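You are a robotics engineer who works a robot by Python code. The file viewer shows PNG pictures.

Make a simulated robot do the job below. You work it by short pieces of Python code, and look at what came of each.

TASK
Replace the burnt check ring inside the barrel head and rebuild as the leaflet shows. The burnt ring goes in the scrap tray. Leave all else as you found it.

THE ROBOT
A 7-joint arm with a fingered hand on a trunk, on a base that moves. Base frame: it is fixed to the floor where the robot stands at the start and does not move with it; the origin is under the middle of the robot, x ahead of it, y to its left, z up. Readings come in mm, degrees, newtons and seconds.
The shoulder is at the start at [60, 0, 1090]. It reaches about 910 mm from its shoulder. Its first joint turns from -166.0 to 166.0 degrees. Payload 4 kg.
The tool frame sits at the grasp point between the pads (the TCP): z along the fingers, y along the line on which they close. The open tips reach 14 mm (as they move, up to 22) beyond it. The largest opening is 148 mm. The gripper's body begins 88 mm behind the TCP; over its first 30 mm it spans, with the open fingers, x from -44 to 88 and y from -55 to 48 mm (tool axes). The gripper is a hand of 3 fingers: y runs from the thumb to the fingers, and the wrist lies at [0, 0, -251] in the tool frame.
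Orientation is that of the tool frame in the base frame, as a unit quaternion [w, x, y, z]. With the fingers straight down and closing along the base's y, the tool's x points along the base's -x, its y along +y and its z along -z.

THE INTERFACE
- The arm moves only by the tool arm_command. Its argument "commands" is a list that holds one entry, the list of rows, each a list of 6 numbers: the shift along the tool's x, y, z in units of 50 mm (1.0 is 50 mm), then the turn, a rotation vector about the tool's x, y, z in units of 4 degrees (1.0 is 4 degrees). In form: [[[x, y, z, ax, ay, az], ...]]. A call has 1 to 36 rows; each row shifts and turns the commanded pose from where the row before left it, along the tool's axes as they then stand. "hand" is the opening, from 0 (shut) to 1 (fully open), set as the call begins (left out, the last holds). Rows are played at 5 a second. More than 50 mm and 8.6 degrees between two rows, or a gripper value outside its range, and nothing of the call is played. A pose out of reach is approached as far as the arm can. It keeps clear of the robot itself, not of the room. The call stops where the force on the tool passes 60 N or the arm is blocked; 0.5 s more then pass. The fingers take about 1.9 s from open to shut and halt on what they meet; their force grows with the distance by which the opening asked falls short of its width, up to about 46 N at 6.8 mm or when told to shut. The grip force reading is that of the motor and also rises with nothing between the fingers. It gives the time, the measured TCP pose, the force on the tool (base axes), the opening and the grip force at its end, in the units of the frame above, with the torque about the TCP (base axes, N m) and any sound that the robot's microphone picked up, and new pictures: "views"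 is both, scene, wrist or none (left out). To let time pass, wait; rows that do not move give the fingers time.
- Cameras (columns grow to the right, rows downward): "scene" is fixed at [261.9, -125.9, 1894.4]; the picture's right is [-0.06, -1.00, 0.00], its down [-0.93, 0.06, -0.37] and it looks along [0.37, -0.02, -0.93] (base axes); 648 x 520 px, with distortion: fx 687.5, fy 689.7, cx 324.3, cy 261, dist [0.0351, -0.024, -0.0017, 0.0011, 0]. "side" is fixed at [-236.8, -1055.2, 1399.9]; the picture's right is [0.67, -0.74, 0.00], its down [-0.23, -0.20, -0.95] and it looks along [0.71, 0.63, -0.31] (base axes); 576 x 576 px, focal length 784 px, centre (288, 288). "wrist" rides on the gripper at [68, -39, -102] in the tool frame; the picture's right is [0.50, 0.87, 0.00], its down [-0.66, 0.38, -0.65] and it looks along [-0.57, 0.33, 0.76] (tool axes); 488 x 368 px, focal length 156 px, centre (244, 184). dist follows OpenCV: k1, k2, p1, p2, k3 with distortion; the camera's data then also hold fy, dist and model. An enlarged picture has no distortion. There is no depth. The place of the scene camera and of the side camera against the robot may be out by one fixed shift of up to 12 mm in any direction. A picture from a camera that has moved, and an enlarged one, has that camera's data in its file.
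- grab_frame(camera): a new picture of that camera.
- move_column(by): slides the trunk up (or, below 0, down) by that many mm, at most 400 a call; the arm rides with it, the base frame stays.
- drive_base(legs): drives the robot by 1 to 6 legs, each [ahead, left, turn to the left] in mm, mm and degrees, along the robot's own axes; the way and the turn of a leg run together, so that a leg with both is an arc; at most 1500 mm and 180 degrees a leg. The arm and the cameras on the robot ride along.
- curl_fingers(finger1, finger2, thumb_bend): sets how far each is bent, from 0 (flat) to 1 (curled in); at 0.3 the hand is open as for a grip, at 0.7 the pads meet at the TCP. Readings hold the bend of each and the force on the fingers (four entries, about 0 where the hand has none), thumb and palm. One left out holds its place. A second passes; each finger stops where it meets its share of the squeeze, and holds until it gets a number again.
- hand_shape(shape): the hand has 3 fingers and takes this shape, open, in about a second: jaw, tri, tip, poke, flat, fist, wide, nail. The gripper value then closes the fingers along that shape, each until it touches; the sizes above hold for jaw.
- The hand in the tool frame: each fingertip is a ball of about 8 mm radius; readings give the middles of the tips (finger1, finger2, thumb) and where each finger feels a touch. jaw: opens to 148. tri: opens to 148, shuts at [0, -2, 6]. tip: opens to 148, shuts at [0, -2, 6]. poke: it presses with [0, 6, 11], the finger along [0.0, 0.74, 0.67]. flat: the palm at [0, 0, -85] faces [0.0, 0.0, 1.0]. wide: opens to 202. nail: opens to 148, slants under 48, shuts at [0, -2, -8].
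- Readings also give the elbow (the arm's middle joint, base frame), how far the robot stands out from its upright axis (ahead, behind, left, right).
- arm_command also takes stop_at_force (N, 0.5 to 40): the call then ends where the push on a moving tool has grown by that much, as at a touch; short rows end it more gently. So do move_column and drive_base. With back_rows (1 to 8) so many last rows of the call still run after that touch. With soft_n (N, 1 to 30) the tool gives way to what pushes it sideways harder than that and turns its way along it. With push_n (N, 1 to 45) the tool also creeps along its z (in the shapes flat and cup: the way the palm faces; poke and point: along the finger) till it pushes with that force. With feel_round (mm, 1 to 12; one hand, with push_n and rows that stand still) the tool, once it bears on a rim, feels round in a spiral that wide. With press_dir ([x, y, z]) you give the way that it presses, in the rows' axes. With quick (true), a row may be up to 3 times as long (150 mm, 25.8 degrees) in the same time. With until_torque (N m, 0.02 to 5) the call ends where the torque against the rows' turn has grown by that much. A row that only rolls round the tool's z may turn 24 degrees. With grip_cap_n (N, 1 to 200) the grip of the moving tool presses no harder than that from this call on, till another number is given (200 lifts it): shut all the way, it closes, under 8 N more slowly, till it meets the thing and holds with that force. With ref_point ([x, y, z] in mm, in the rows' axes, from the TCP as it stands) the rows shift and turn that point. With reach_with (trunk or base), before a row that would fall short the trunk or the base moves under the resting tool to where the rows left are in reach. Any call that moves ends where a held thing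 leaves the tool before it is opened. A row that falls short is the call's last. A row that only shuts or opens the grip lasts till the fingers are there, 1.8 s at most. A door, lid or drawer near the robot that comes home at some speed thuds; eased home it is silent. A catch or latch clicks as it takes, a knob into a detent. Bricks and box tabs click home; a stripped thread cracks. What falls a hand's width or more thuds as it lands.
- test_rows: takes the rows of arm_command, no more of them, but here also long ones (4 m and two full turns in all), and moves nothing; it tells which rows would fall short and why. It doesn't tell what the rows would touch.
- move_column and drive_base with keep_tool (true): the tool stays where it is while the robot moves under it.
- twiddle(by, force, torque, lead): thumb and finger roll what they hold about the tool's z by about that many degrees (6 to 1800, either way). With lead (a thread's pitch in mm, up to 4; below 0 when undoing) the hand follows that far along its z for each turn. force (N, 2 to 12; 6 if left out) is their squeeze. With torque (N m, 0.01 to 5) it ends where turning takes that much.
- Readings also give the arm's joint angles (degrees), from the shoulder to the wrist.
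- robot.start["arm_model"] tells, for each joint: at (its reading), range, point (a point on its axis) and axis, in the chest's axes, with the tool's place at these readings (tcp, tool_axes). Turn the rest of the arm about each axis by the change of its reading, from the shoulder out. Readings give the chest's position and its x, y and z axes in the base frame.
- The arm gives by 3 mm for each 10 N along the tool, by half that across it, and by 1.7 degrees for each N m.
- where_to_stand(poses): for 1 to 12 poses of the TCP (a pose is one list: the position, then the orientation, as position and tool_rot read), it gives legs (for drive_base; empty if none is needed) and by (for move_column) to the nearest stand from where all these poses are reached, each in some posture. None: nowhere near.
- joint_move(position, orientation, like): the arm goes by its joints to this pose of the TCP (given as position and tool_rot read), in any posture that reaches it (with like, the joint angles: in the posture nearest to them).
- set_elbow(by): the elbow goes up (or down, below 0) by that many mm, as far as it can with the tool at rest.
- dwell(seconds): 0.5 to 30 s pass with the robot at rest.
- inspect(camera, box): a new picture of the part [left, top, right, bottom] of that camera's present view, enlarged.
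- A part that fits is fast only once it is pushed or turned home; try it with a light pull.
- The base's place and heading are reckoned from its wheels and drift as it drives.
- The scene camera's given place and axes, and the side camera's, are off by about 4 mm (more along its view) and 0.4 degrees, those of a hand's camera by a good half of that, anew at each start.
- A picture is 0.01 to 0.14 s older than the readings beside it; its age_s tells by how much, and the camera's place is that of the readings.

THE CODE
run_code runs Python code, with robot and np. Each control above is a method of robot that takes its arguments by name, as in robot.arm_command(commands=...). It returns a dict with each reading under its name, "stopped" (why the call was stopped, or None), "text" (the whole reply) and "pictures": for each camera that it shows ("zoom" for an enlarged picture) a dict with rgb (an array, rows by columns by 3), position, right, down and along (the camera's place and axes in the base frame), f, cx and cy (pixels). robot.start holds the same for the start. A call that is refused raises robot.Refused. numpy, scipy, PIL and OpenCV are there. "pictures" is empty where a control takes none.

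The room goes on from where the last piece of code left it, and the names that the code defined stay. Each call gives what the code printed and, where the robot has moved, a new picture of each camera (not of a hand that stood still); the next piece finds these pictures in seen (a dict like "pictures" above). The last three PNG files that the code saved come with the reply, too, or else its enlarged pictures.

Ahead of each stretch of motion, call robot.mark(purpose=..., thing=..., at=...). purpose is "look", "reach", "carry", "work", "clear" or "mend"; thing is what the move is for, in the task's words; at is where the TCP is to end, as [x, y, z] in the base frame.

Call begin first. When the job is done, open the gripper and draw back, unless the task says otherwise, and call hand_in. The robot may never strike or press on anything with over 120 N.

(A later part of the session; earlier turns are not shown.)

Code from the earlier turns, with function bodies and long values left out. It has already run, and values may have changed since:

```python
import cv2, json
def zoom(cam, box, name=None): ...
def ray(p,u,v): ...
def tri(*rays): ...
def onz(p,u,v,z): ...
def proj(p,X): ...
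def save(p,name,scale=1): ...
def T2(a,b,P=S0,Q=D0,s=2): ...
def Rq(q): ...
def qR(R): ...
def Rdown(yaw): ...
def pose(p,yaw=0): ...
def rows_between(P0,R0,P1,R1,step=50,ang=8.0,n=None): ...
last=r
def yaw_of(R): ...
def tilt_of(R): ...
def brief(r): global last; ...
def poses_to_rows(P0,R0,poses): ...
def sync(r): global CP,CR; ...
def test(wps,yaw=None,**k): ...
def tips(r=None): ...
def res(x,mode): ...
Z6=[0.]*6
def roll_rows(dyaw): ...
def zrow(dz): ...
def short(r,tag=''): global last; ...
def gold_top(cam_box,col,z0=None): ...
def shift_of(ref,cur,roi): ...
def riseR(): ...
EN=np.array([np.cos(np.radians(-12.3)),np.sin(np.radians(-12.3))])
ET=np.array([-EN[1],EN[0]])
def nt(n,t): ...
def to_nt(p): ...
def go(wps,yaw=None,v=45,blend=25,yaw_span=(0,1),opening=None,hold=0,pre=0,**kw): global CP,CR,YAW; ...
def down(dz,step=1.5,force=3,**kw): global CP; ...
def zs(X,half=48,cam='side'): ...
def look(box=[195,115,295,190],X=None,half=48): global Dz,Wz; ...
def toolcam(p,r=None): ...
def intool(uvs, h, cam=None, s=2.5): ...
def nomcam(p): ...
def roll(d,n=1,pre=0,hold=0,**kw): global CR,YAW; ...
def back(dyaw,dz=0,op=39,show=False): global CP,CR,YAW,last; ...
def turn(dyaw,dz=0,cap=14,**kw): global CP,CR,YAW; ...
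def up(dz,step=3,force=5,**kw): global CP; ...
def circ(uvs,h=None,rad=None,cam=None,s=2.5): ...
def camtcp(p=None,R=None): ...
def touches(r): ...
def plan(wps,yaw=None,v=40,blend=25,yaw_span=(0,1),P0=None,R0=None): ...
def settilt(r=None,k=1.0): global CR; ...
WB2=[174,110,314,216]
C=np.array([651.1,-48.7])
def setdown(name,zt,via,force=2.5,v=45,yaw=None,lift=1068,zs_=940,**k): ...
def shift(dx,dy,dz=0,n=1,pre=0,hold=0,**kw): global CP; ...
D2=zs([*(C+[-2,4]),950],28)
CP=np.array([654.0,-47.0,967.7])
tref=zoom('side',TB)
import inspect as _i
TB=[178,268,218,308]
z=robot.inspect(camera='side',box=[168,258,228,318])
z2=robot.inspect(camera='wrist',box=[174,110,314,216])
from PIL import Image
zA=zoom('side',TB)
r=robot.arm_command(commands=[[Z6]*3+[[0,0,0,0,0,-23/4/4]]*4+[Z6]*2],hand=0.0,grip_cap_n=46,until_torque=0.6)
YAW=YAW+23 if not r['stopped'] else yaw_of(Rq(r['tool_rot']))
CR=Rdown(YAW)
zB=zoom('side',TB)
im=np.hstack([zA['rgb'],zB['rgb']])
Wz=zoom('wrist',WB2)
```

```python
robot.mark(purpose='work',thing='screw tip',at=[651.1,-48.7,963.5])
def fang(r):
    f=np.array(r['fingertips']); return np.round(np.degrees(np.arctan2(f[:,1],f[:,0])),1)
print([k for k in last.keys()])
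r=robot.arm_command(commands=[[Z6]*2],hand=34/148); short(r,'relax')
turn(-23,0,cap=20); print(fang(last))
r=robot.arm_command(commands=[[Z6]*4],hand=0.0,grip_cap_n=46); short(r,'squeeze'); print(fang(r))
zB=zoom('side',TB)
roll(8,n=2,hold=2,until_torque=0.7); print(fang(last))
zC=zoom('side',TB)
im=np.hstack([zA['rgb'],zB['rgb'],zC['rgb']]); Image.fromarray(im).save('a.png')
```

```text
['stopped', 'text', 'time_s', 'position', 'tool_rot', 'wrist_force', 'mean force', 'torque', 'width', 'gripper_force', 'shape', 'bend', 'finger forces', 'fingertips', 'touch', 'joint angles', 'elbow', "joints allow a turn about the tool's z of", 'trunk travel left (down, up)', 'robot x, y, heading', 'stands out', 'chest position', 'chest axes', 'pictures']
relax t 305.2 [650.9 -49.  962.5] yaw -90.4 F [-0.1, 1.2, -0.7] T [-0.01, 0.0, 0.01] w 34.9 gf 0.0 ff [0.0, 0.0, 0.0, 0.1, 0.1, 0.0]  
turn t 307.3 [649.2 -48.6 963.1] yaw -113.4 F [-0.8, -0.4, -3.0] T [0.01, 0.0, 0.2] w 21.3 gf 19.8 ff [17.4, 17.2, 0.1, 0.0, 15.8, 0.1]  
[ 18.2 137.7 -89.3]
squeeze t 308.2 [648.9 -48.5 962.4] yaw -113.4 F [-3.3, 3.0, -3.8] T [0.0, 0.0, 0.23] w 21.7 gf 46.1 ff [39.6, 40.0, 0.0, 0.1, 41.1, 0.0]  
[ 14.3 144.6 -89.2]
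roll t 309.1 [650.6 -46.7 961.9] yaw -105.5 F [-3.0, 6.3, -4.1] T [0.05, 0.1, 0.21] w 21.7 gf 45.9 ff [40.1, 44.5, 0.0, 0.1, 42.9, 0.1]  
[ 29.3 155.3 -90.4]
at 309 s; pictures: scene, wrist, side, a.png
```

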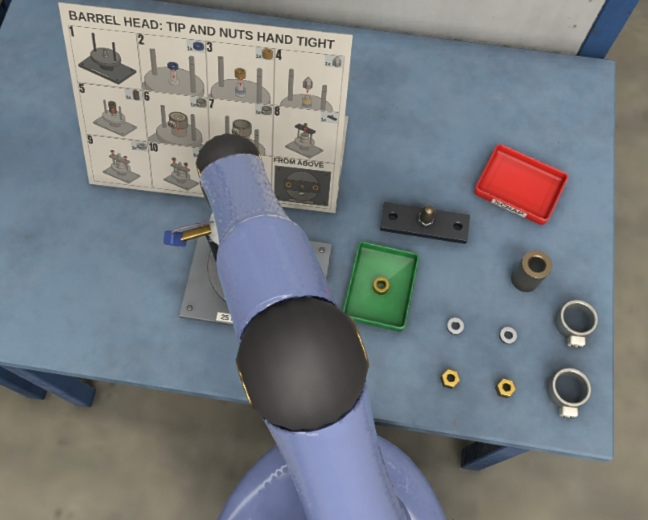

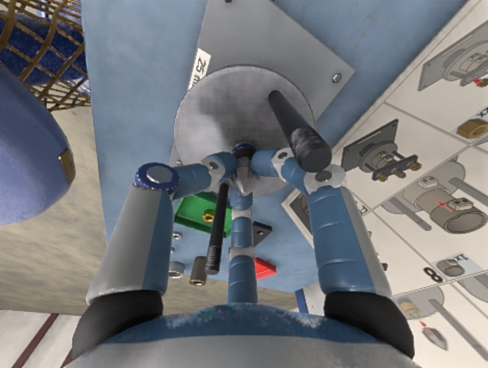

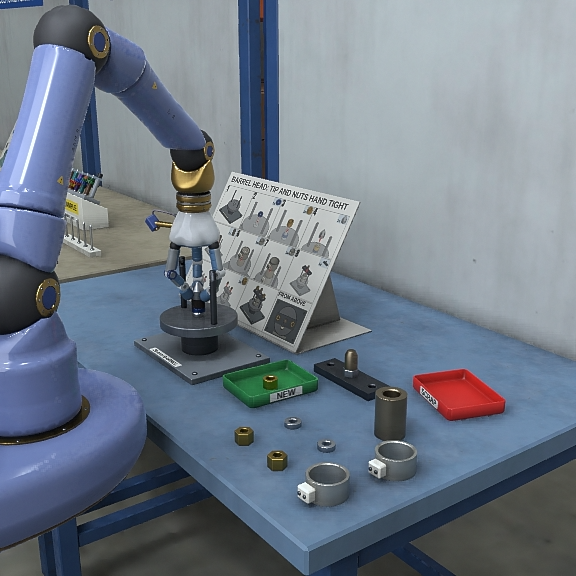

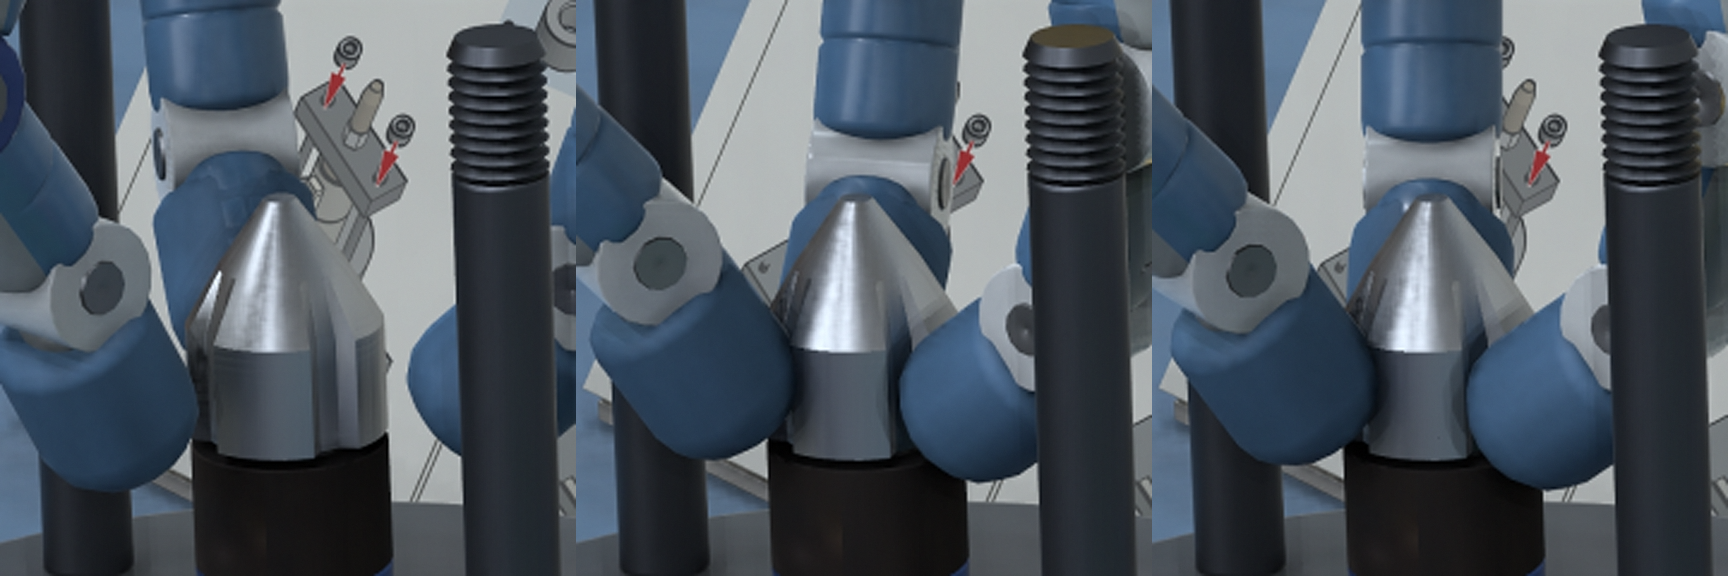

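```python
robot.mark(purpose='work',thing='screw tip',at=[651.1,-48.7,963.5])
def toolrows(rows,**kw):
    "rows: (dx,dy,dz_up mm in tool x,y ; dyaw ccw deg); tracks CP,YAW"
    global CP,YAW,CR
    r=robot.arm_command(commands=[[[a/50,b/50,-c/50,0,0,-d/4] for a,b,c,d in rows]],**kw)
    if not r['stopped']:
        for a,b,c,d in rows:
            CP=CP+CR@np.array([a,b,-c]); YAW+=d; CR=Rdown(YAW)
    return r
ims=[zA['rgb']]
for i in range(2):
    r=toolrows([(-1.0,0,0,3),(-1.0,0,0,3),(0,0,0,0),(0,0,0,0)]); short(r,'step'); print(fang(r),r['fingertips'],r['touch'],r.get('mean force'),CP)
    ims.append(zoom('side',TB)['rgb'])
Image.fromarray(np.hstack(ims)).save('a.png')
Wz=zoom('wrist',WB2); save(Wz,'b.png',2)
```

```text
step t 310.0 [649.5 -45.8 962.7] yaw -99.6 F [-1.1, 12.4, -4.1] T [0.07, 0.08, 0.2] w 21.7 gf 46.2 ff [39.3, 44.7, 0.0, 0.1, 41.8, 0.0]  
[ 37.3 163.4 -90.4] [[11.8, 9.0, 3.2], [-17.4, 5.2, 5.2], [-0.1, -14.0, 3.6]] [[7.8, 8.0, 4.7], [-13.9, 4.2, 4.4], [-1.8, -10.3, 4.2]] [-0.88, 12.45, -4.64] [650.61 -50.64 963.5 ]
step t 310.9 [649.  -47.3 961.8] yaw -93.7 F [-2.2, 15.8, -7.6] T [0.08, 0.06, -0.02] w 21.7 gf 45.8 ff [44.6, 38.1, 0.1, 0.0, 41.7, 0.0]  
[ 39.3 161.6 -91.2] [[12.6, 10.3, 5.0], [-16.5, 5.5, 4.5], [-0.3, -13.9, 3.0]] [[10.3, 8.6, 3.4], [-11.4, 4.1, 3.3], [-1.0, -9.8, 3.1]] [-2.23, 14.4, -6.94] [650.33 -52.62 963.5 ]
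at 311 s; pictures: scene, wrist, side, a.png, b.png
```

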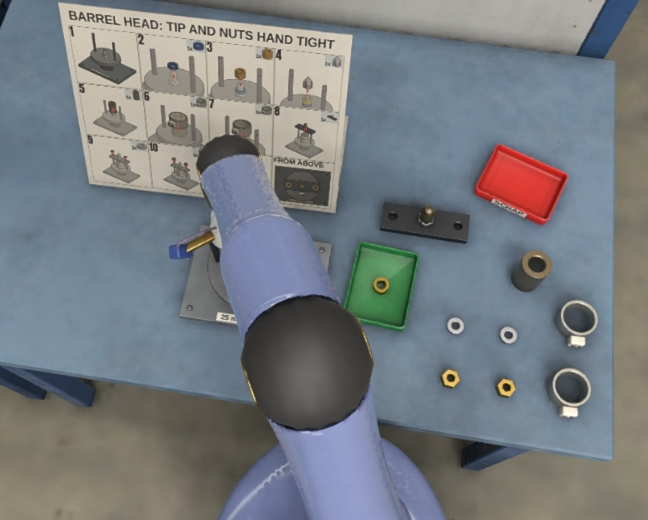

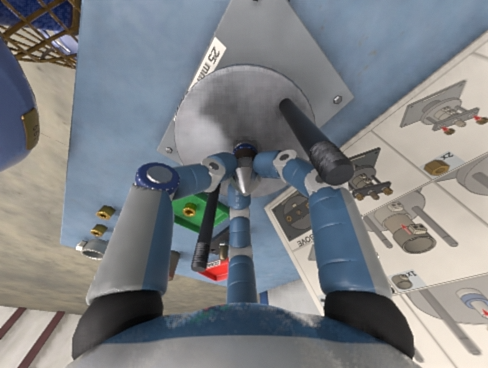

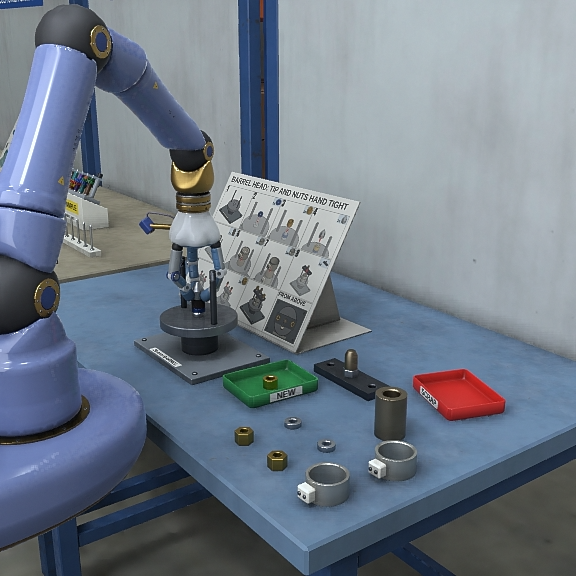

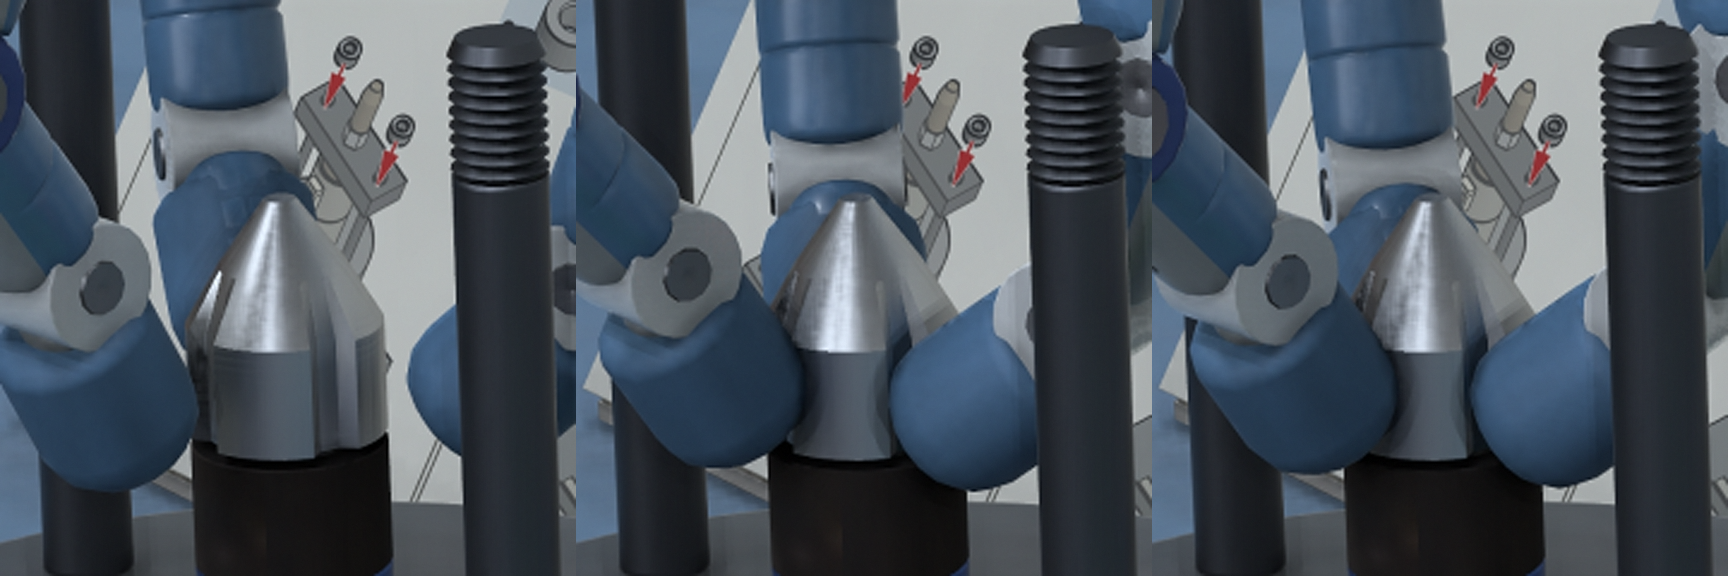

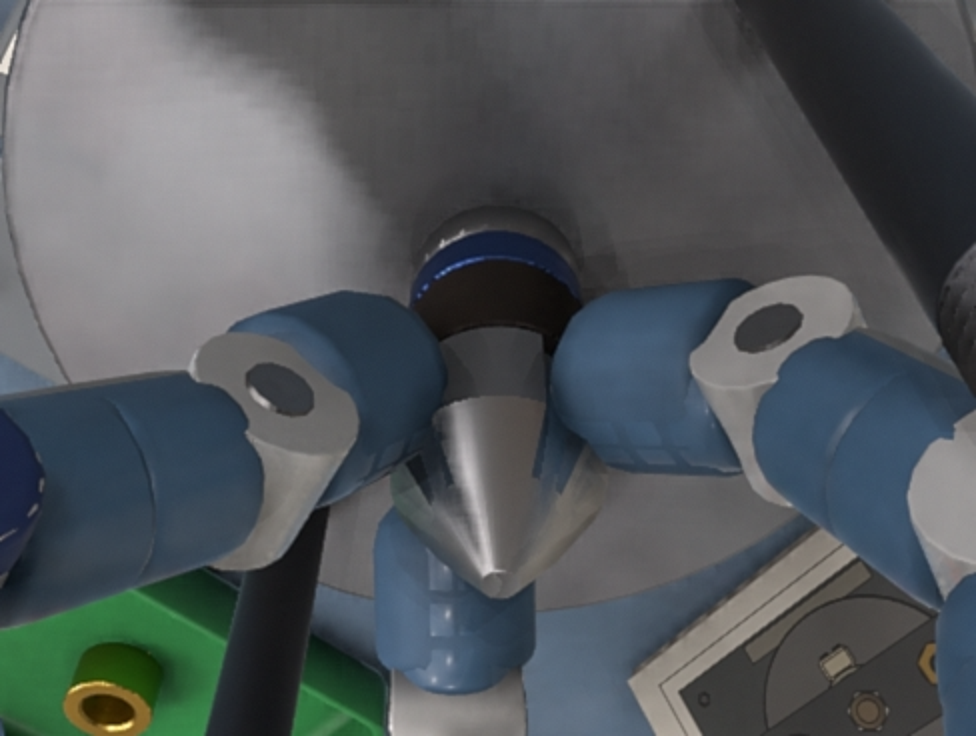

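```python
for i in range(3):
    r=robot.dwell(seconds=0.5); short(r,'dwell'); print(r['fingertips'],r['touch'])
print(robot.start['text'][:3000])
import linecache
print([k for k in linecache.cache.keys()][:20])
```

```text
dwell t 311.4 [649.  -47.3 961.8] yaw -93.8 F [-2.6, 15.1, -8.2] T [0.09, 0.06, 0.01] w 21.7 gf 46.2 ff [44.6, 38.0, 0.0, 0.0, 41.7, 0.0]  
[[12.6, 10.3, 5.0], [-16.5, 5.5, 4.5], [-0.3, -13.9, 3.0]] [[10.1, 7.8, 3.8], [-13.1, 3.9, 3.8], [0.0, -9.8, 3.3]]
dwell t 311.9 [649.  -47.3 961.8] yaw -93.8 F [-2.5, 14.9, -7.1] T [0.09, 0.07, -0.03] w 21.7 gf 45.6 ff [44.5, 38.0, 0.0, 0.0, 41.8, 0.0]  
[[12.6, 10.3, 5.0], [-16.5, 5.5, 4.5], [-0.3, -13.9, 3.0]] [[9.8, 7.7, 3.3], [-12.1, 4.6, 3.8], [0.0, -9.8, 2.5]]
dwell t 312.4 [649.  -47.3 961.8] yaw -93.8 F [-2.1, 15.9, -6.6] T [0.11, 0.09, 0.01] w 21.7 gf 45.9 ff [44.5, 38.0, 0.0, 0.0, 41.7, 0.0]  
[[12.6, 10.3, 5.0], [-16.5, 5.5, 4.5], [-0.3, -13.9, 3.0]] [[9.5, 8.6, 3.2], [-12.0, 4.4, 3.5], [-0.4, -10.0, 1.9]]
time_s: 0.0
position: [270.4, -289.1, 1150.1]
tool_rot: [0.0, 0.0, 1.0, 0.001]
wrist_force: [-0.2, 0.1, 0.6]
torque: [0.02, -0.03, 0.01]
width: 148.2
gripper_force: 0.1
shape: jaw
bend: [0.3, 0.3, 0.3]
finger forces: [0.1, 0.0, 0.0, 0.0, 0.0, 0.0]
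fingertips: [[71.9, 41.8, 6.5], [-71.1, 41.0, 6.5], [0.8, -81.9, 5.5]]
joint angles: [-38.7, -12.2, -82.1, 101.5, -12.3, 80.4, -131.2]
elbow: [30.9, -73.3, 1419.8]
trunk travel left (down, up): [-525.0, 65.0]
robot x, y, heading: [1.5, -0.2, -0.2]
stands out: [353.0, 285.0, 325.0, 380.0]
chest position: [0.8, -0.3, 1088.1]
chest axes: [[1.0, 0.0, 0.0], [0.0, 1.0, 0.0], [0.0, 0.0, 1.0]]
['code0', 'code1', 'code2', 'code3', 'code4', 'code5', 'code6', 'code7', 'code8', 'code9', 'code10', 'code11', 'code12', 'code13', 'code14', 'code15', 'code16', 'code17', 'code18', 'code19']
at 312 s; pictures: scene, wrist, side
```

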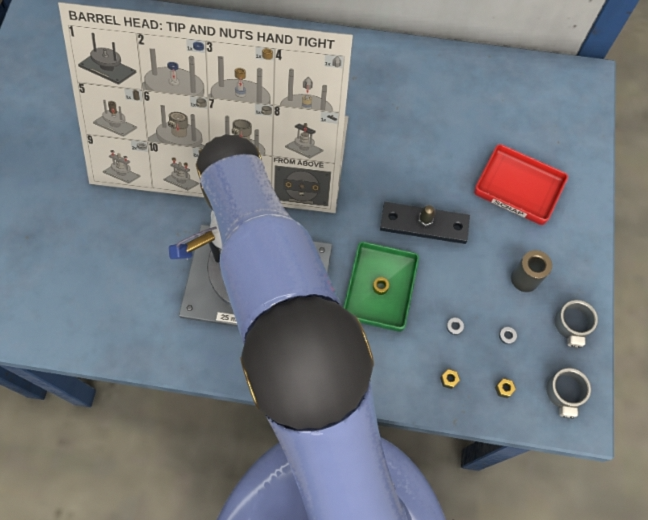

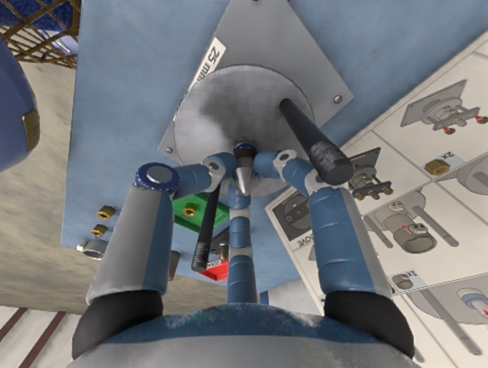

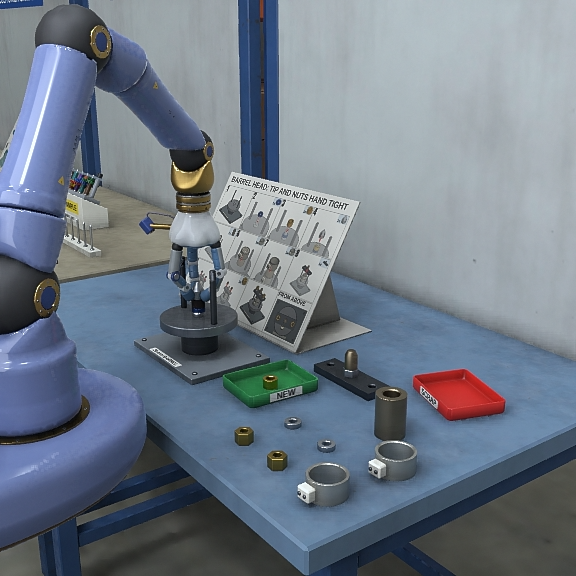

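```python
robot.mark(purpose='work',thing='screw tip',at=[*(C+12*EN),966])
r=go([[*(C+3*EN),966]],-102.3,opening=40,pre=1,hold=2,v=10); print(r['fingertips'])
def axisT(r):
    p=np.array(r['position'])[:2]-C; F=np.array(r.get('mean force',r['wrist_force']))
    return r['torque'][2]+(p[0]*F[1]-p[1]*F[0])/1000
def rep(r,tag=''):
    global last; last=r
    F=np.array(r.get('mean force',r['wrist_force'])); p=np.array(r['position'])
    print(tag,'t',r['time_s'],'pos n,t',np.round(to_nt(p[:2]-C),1),'z',p[2],'cmd',np.round(to_nt(CP[:2]-C),1),'F n,t,z',np.round([*to_nt(F[:2]),F[2]],1),'Taxis %.3f'%axisT(r),'ff',r['finger forces'],'thumb',r['fingertips'][2],r.get('touch'),r['stopped'] or '')
rep(r)
for d in [8,4]:
    r=toolrows([(0,d/4,0,0)]*4+[(0,0,0,0)]*2); rep(r)
    if abs(to_nt(np.array(r['wrist_force'])[:2])[0])>22: break
zB=zoom('side',TB)
Image.fromarray(np.hstack([zA['rgb'],zB['rgb']])).save('a.png')
Wz=zoom('wrist',WB2); save(Wz,'b.png',2)
```

```text
t 315.9 pos [654.2 -49.7 965.4] yaw -102.3 tilt [-0.25 -0.05] F [0.9, 0.1, 0.2] T [0.02, 0.04, 0.01] w 39.5 gf 0.0 ff [0.0, 0.0, 0.0, 0.0, 0.0, 0.1] stop None
   > mean force: [0.02, 0.14, 0.1]
   > joints allow a turn about the tool's z of: [190.0, -250.0]
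   meas-cmd [ 0.17 -0.36 -0.6 ] joints [-33.0, 23.1, -5.7, 104.8, 3.0, 52.3, 26.9]
[[24.7, 13.7, 6.1], [-23.7, 13.9, 6.3], [-0.2, -27.8, 6.6]]
 t 315.9 pos n,t [ 3.2 -0.3] z 965.4 cmd [3. 0.] F n,t,z [-0.   0.1  0.1] Taxis 0.010 ff [0.0, 0.0, 0.0, 0.0, 0.0, 0.1] thumb [-0.2, -27.8, 6.6] None 
 t 317.2 pos n,t [ 9.5 -1.8] z 965.8 cmd [11. -0.] F n,t,z [-0.6 -0.2 -0. ] Taxis -0.003 ff [0.0, 0.1, 0.0, 0.0, 0.7, 0.1] thumb [-0.2, -27.8, 6.6] [None, None, [1.7, -21.3, 6.8]] 
 t 318.9 pos n,t [11.6 -1.1] z 966.6 cmd [15. -0.] F n,t,z [-4.5 -1.3 -0.6] Taxis -0.010 ff [0.0, 0.0, 0.1, 0.0, 5.0, 0.0] thumb [-0.1, -29.6, 6.1] [None, None, [0.4, -25.5, 6.3]]
at 319 s; pictures: scene, wrist, side, a.png, b.png
```

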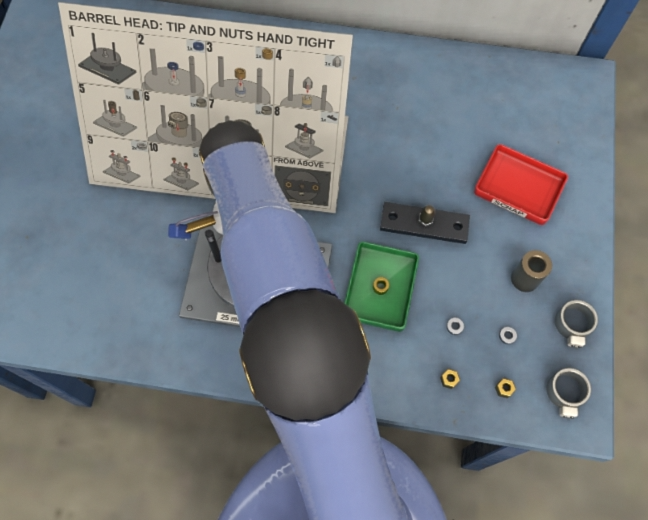

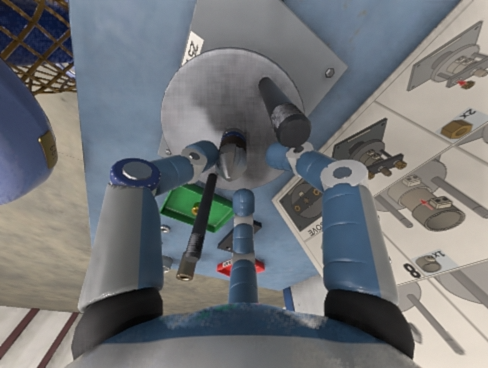

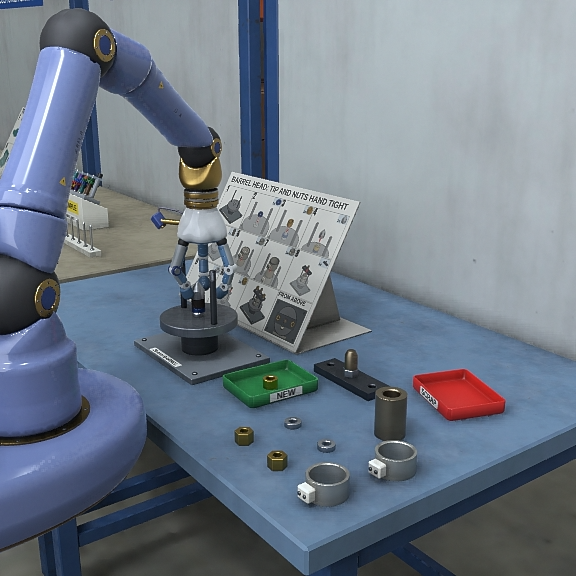

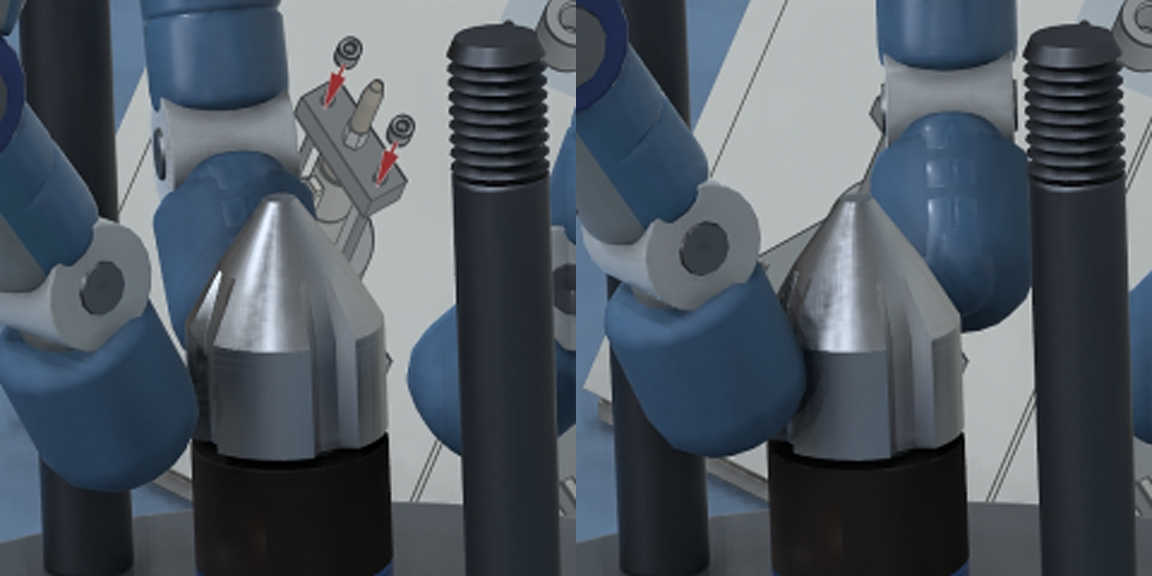

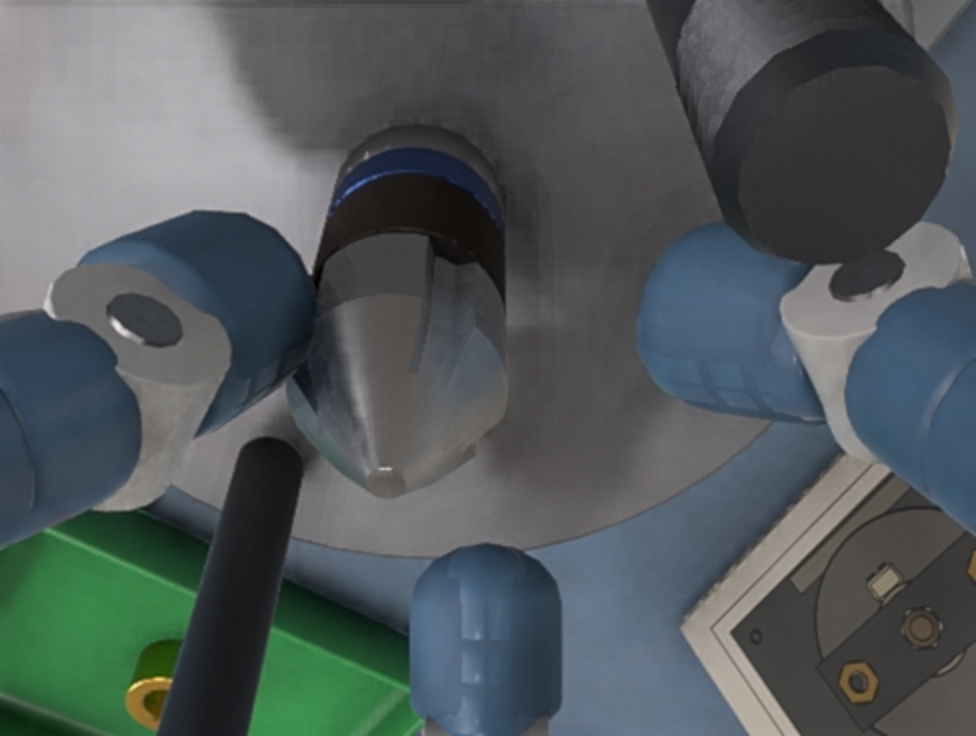

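```python
robot.mark(purpose='work',thing='screw tip',at=[*(C+26*EN-8*ET),966])
r=toolrows([(0,2.5,0,0)]*4+[(0,0,0,0)]*2); rep(r)
Fn=-to_nt(np.array(r['mean force'])[:2])[0]
ims=[zA['rgb']]
if Fn>12:
    r=toolrows([(-1.5,0,0,0)]*4+[(0,0,0,0)]*2); rep(r)
zB=zoom('side',TB)
Image.fromarray(np.hstack([zA['rgb'],zB['rgb']])).save('a.png')
Wz=zoom('wrist',WB2); save(Wz,'b.png',2)
```

```text
t 320.6 pos n,t [18.4 -1.5] z 966.3 cmd [25. -0.] F n,t,z [-17.2  -2.3   2.2] Taxis 0.032 ff [0.0, 0.1, 0.1, 0.1, 19.1, 0.0] thumb [0.1, -34.3, 7.2] [None, None, [1.2, -30.6, 6.7]] 
 t 322.0 pos n,t [13.5 -5.1] z 964.0 cmd [25. -6.] F n,t,z [-24.4   4.9   0.6] Taxis -0.120 ff [0.0, 0.0, 0.0, 0.0, 23.1, 0.0] thumb [-0.2, -28.7, 6.1] [None, None, [0.4, -25.1, 5.9]]
at 322 s; pictures: scene, wrist, side, a.png, b.png
```

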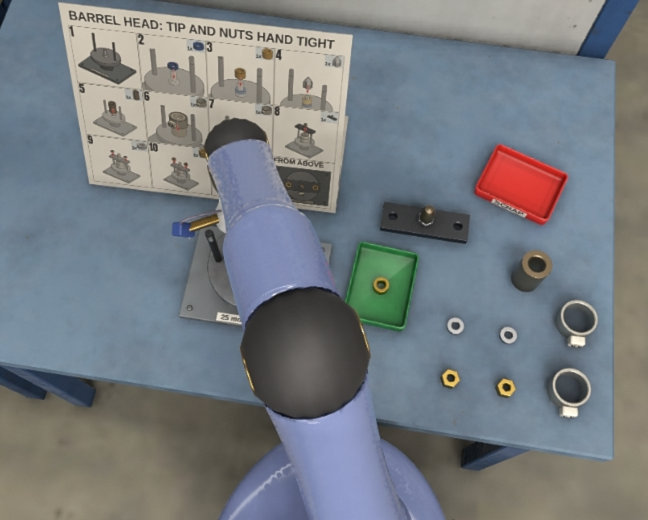

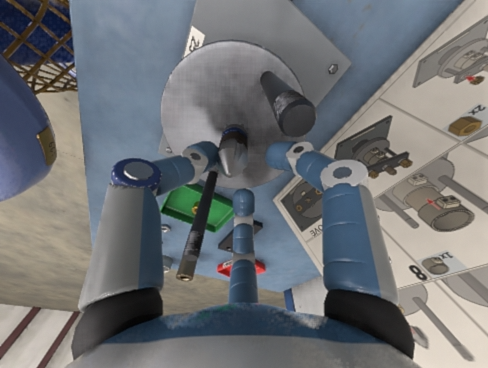

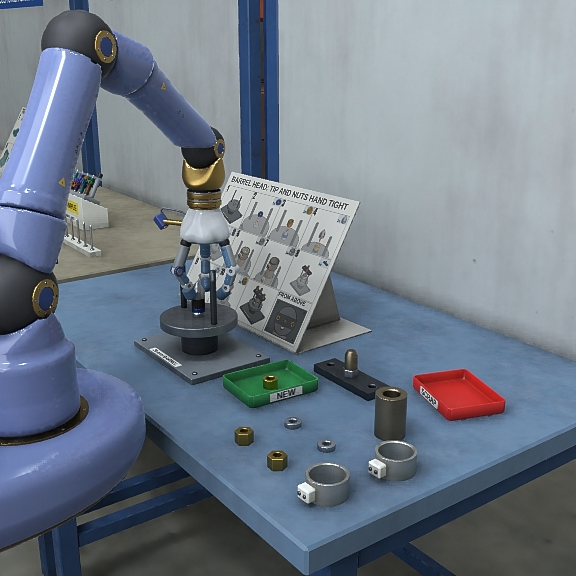

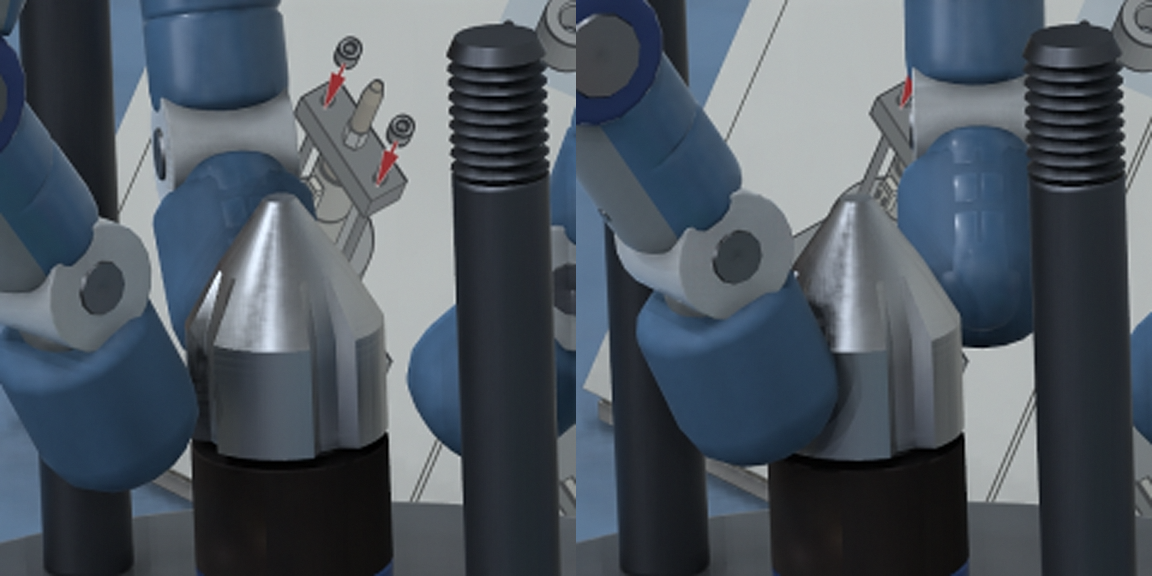

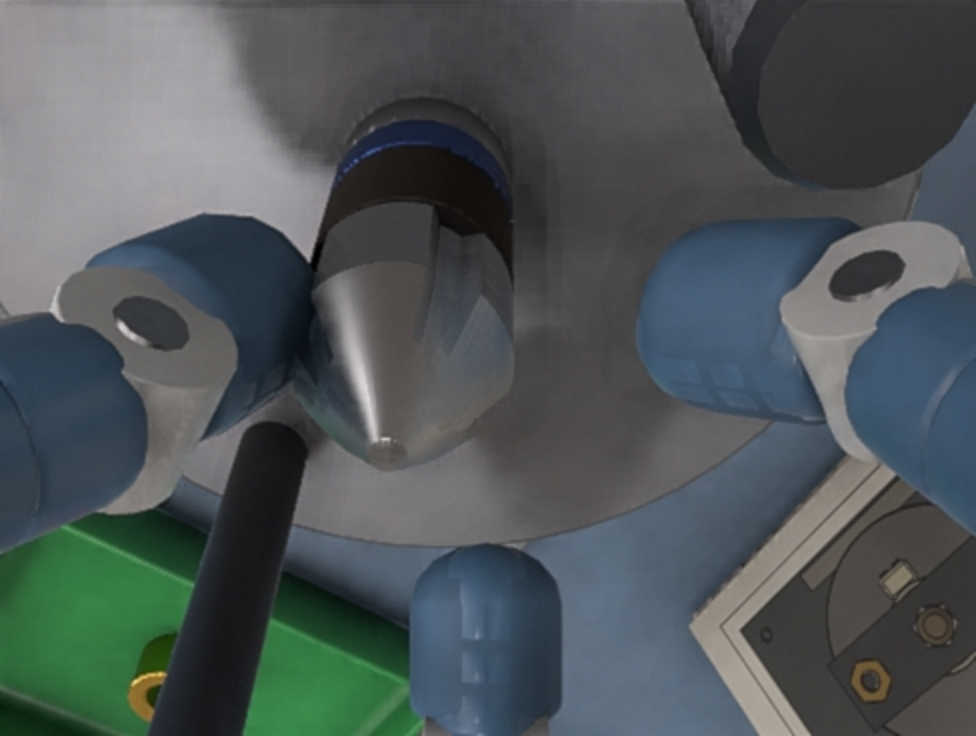

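```python
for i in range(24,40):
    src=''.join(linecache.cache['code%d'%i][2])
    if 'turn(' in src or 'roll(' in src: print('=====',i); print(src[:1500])
def edge(p):
    g=cv2.cvtColor(p['rgb'],cv2.COLOR_RGB2GRAY).astype(float)
    prof=g[365:440].mean(0); return prof
import matplotlib
for nm,p in [('tref',tref),('zA',zA),('zB',zB)]:
    pr=edge(p); d=np.abs(np.diff(pr)); 
    print(nm,[ (a+int(np.argmax(d[a:b])),round(d[a:b].max(),1)) for a,b in [(305,322),(325,345),(348,365)]])
```

```text
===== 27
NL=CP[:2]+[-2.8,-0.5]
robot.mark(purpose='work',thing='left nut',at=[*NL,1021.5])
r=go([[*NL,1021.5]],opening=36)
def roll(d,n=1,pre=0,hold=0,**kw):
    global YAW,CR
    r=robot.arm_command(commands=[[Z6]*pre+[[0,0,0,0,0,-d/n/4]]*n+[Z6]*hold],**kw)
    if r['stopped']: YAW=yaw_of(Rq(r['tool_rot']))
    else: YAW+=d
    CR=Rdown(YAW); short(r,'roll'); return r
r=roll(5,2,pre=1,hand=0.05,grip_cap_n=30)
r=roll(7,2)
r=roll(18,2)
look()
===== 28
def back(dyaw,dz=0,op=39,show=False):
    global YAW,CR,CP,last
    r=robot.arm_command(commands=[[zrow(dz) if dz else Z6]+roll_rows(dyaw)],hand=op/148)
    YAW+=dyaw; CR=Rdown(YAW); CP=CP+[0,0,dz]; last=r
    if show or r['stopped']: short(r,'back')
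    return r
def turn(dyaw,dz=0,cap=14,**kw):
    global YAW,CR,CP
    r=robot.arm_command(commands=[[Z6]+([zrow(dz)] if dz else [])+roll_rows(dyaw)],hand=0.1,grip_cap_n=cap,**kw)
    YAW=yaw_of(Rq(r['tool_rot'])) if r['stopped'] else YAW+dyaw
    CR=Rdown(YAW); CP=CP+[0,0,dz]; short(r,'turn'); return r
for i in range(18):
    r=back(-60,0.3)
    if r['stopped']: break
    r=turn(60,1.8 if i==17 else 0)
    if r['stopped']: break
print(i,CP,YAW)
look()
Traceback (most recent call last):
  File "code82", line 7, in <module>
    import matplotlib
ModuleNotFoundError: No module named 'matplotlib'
at 322 s; pictures: none, as the robot has not moved
```

```python
def edges(p):
    pr=edge(p); d=np.abs(np.diff(pr)); out=[]
    for a,b in [(305,322),(325,345),(348,365)]:
        i=a+int(np.argmax(d[a:b])); w=d[i-2:i+3]; out.append(round(float((w*np.arange(i-2,i+3)).sum()/w.sum()),2))
    return out
def edge(p):
    g=cv2.cvtColor(p['rgb'],cv2.COLOR_RGB2GRAY).astype(float)
    return g[365:440].mean(0)
for nm,p in [('tref',tref),('zA',zA),('zB',zB),('zC',zC)]: print(nm,edges(p))
a=zoom('scene',[262,30,362,110]); save(a,'a.png',2)
b=zoom('scene',[120,25,280,125]); save(b,'b.png',2)
for k in ['S2','D2']:
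    print(k, k in globals())
save(D2,'c.png',1.5)
```

```text
tref [311.66, 337.19, 356.53]
zA [311.23, 337.19, 356.49]
zB [311.67, 337.34, 356.62]
zC [310.8, 326.7, 352.11]
S2 True
D2 True
at 322 s; pictures: a.png, b.png, c.png
```

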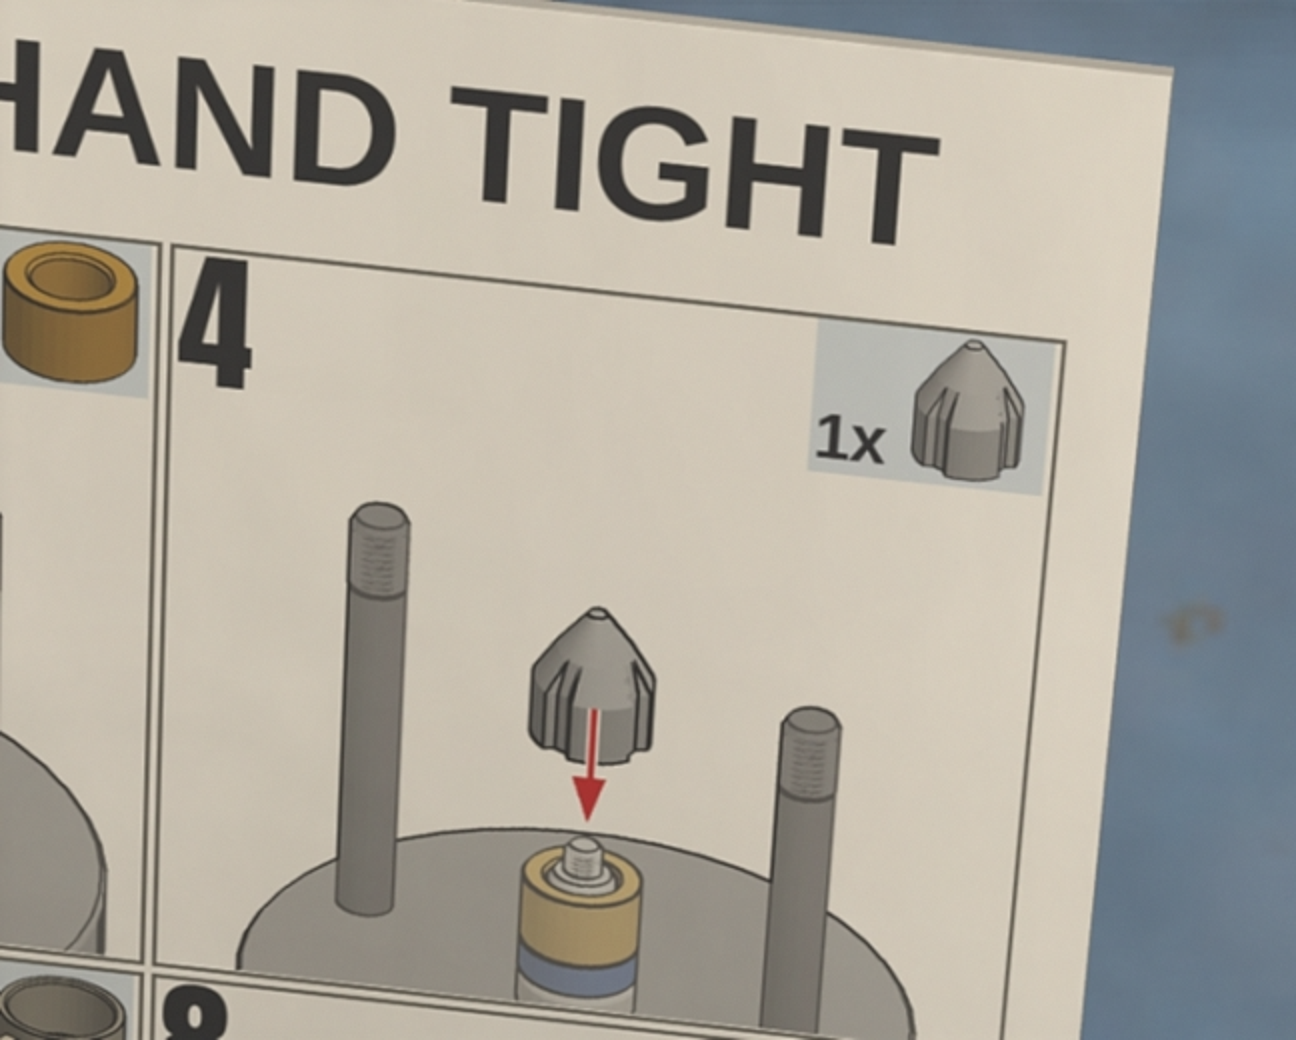

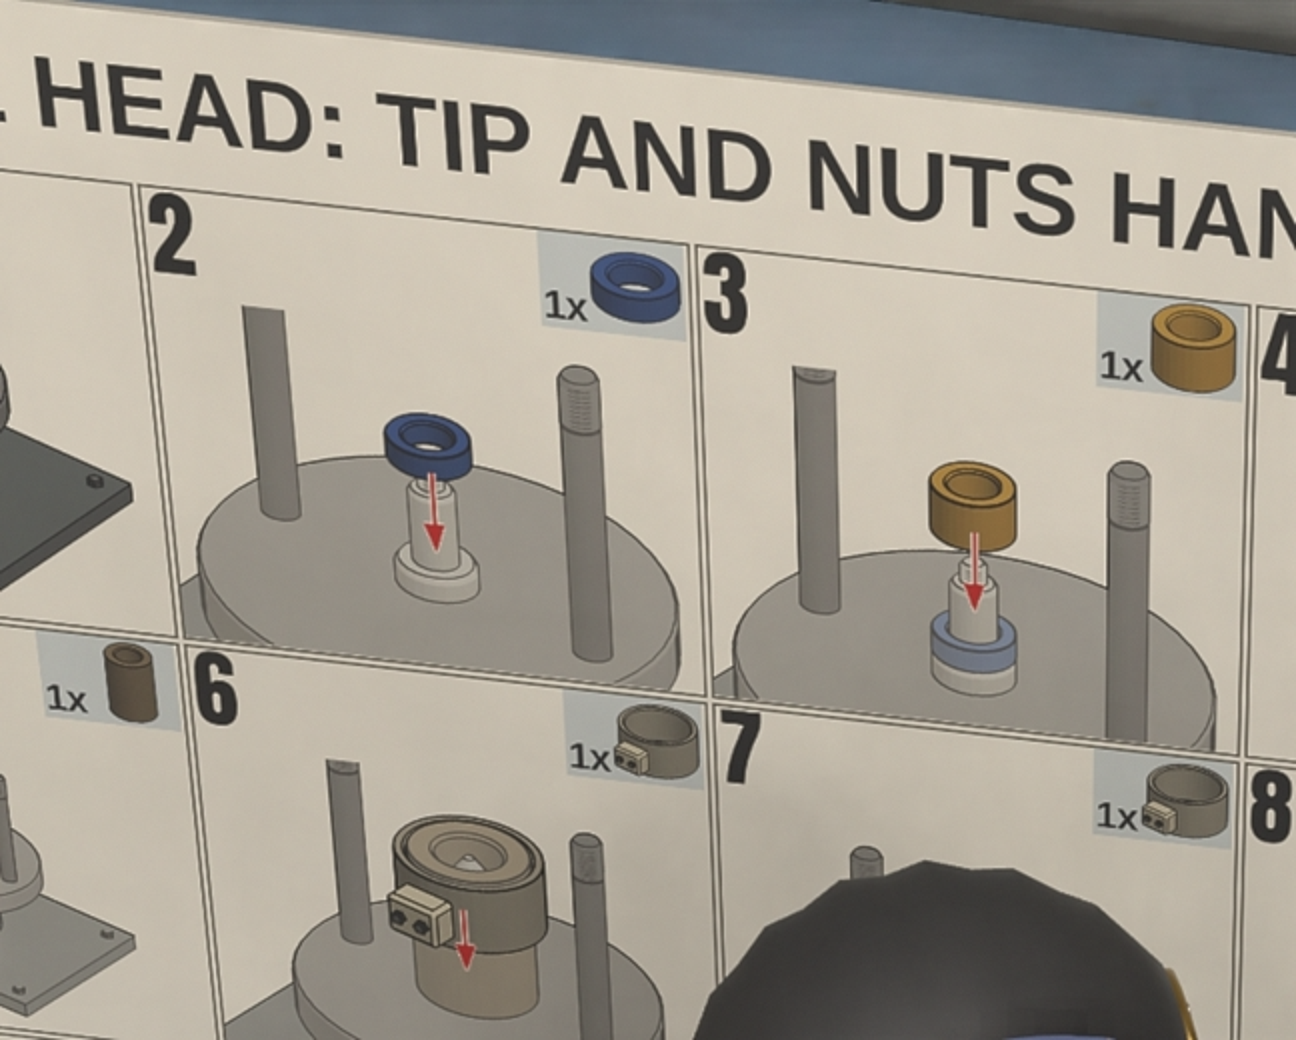

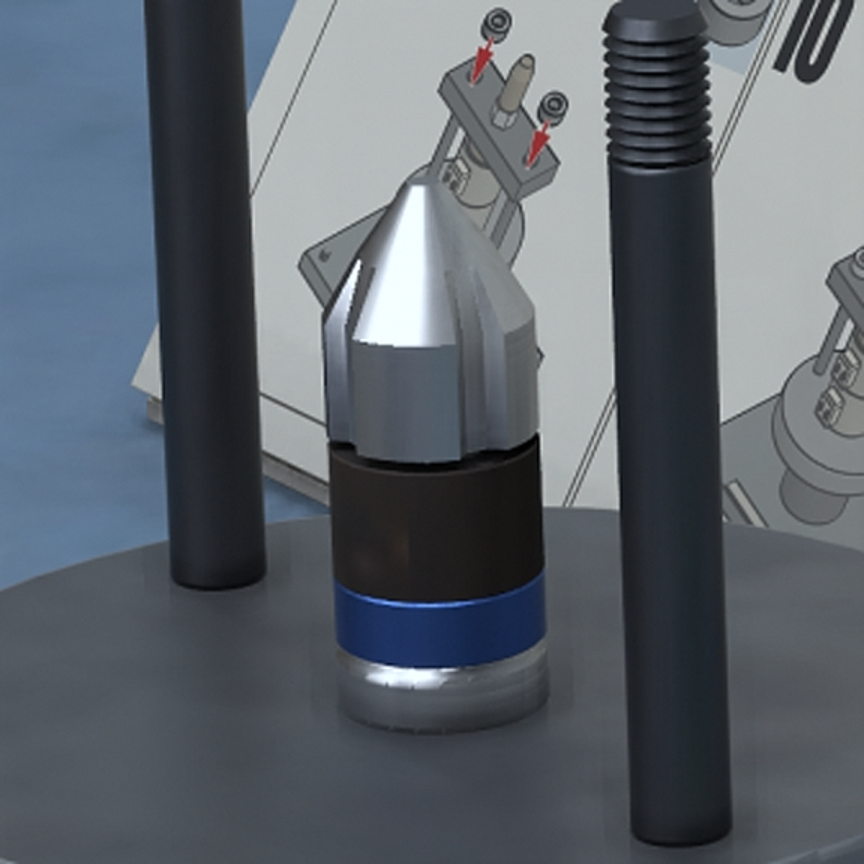

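```python
robot.mark(purpose='work',thing='screw tip',at=[*(C+6*ET),965])
r=go([[*(C+8*EN-2*ET),966],[*(C+6.5*ET),965.3]],v=25,blend=4,hold=1); rep(r,'placed')
r=toolrows([(0,0,0,0)]*3+[(-1.2,0,0,0)]*2,hand=0.0,grip_cap_n=20); rep(r,'shut'); print(r['fingertips'])
def circum(r):
    f=np.array(r['fingertips'])[:,:2]; A=2*(f[:2]-f[2]); b=(f[:2]**2).sum(1)-(f[2]**2).sum(); c=np.linalg.solve(A,b); return np.round(c,1),round(float(np.linalg.norm(f[0]-c)),1)
print(circum(r))
r=toolrows([(-1.0,0,0,0)]*3+[(0,0,0,0)]*2,hand=0.0,grip_cap_n=46); rep(r,'hard'); print(r['fingertips'],circum(r))
zB=zoom('side',TB); print(edges(zB))
Image.fromarray(np.hstack([zA['rgb'],zB['rgb']])).save('a.png')
Wz=zoom('wrist',WB2); save(Wz,'b.png',2)
```

```text
t 323.1 pos [649.1 -42.9 962.9] yaw -102.2 tilt [-0.32  0.03] F [-6.8, 0.0, 1.3] T [0.04, 0.01, -0.02] w 36.4 gf 0.1 ff [0.0, 0.0, 0.1, 0.0, 6.0, 0.0] stop None
   > touch: [-, -, [-1.2, -7.9, 1.0]]
   > joints allow a turn about the tool's z of: [190.0, -250.0]
   meas-cmd [-3.38 -0.55 -2.4 ] joints [-33.8, 23.2, -5.3, 105.1, 2.8, 52.1, 28.1]
placed t 323.1 pos n,t [-3.2  5.2] z 962.9 cmd [-0.   6.5] F n,t,z [-6.6 -1.4  1.3] Taxis 0.019 ff [0.0, 0.0, 0.1, 0.0, 6.0, 0.0] thumb [-0.3, -14.2, 0.8] [None, None, [-1.2, -7.9, 1.0]] 
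shut t 325.9 pos n,t [1.  6.8] z 964.2 cmd [-0.   4.1] F n,t,z [2.8 5.5 0. ] Taxis -0.103 ff [17.6, 16.7, 0.1, 0.1, 12.5, 0.1] thumb [-0.2, -17.1, 3.7] [[5.5, 2.6, 5.1], [-14.7, 7.7, 4.8], [-0.5, -11.7, 2.7]] 
[[9.6, 3.9, 5.5], [-19.2, 10.5, 4.9], [-0.2, -17.1, 3.7]]
(array([-6.7, -1.3]), 17.1)
hard t 327.0 pos n,t [-1.7  6. ] z 961.3 cmd [-0.   1.1] F n,t,z [ 2.9 12.9 -0.1] Taxis -0.229 ff [40.4, 41.5, 0.0, 0.1, 36.8, 0.0] thumb [-0.4, -15.0, 2.5] [[6.2, 3.2, 4.9], [-14.2, 9.2, 4.4], [-0.2, -11.0, 1.3]] 
[[9.6, 3.9, 5.5], [-18.1, 10.6, 4.8], [-0.4, -15.0, 2.5]] (array([-6. ,  0.1]), 16.1)
[311.57, 337.17, 350.4]
at 327 s; pictures: scene, wrist, side, a.png, b.png
```

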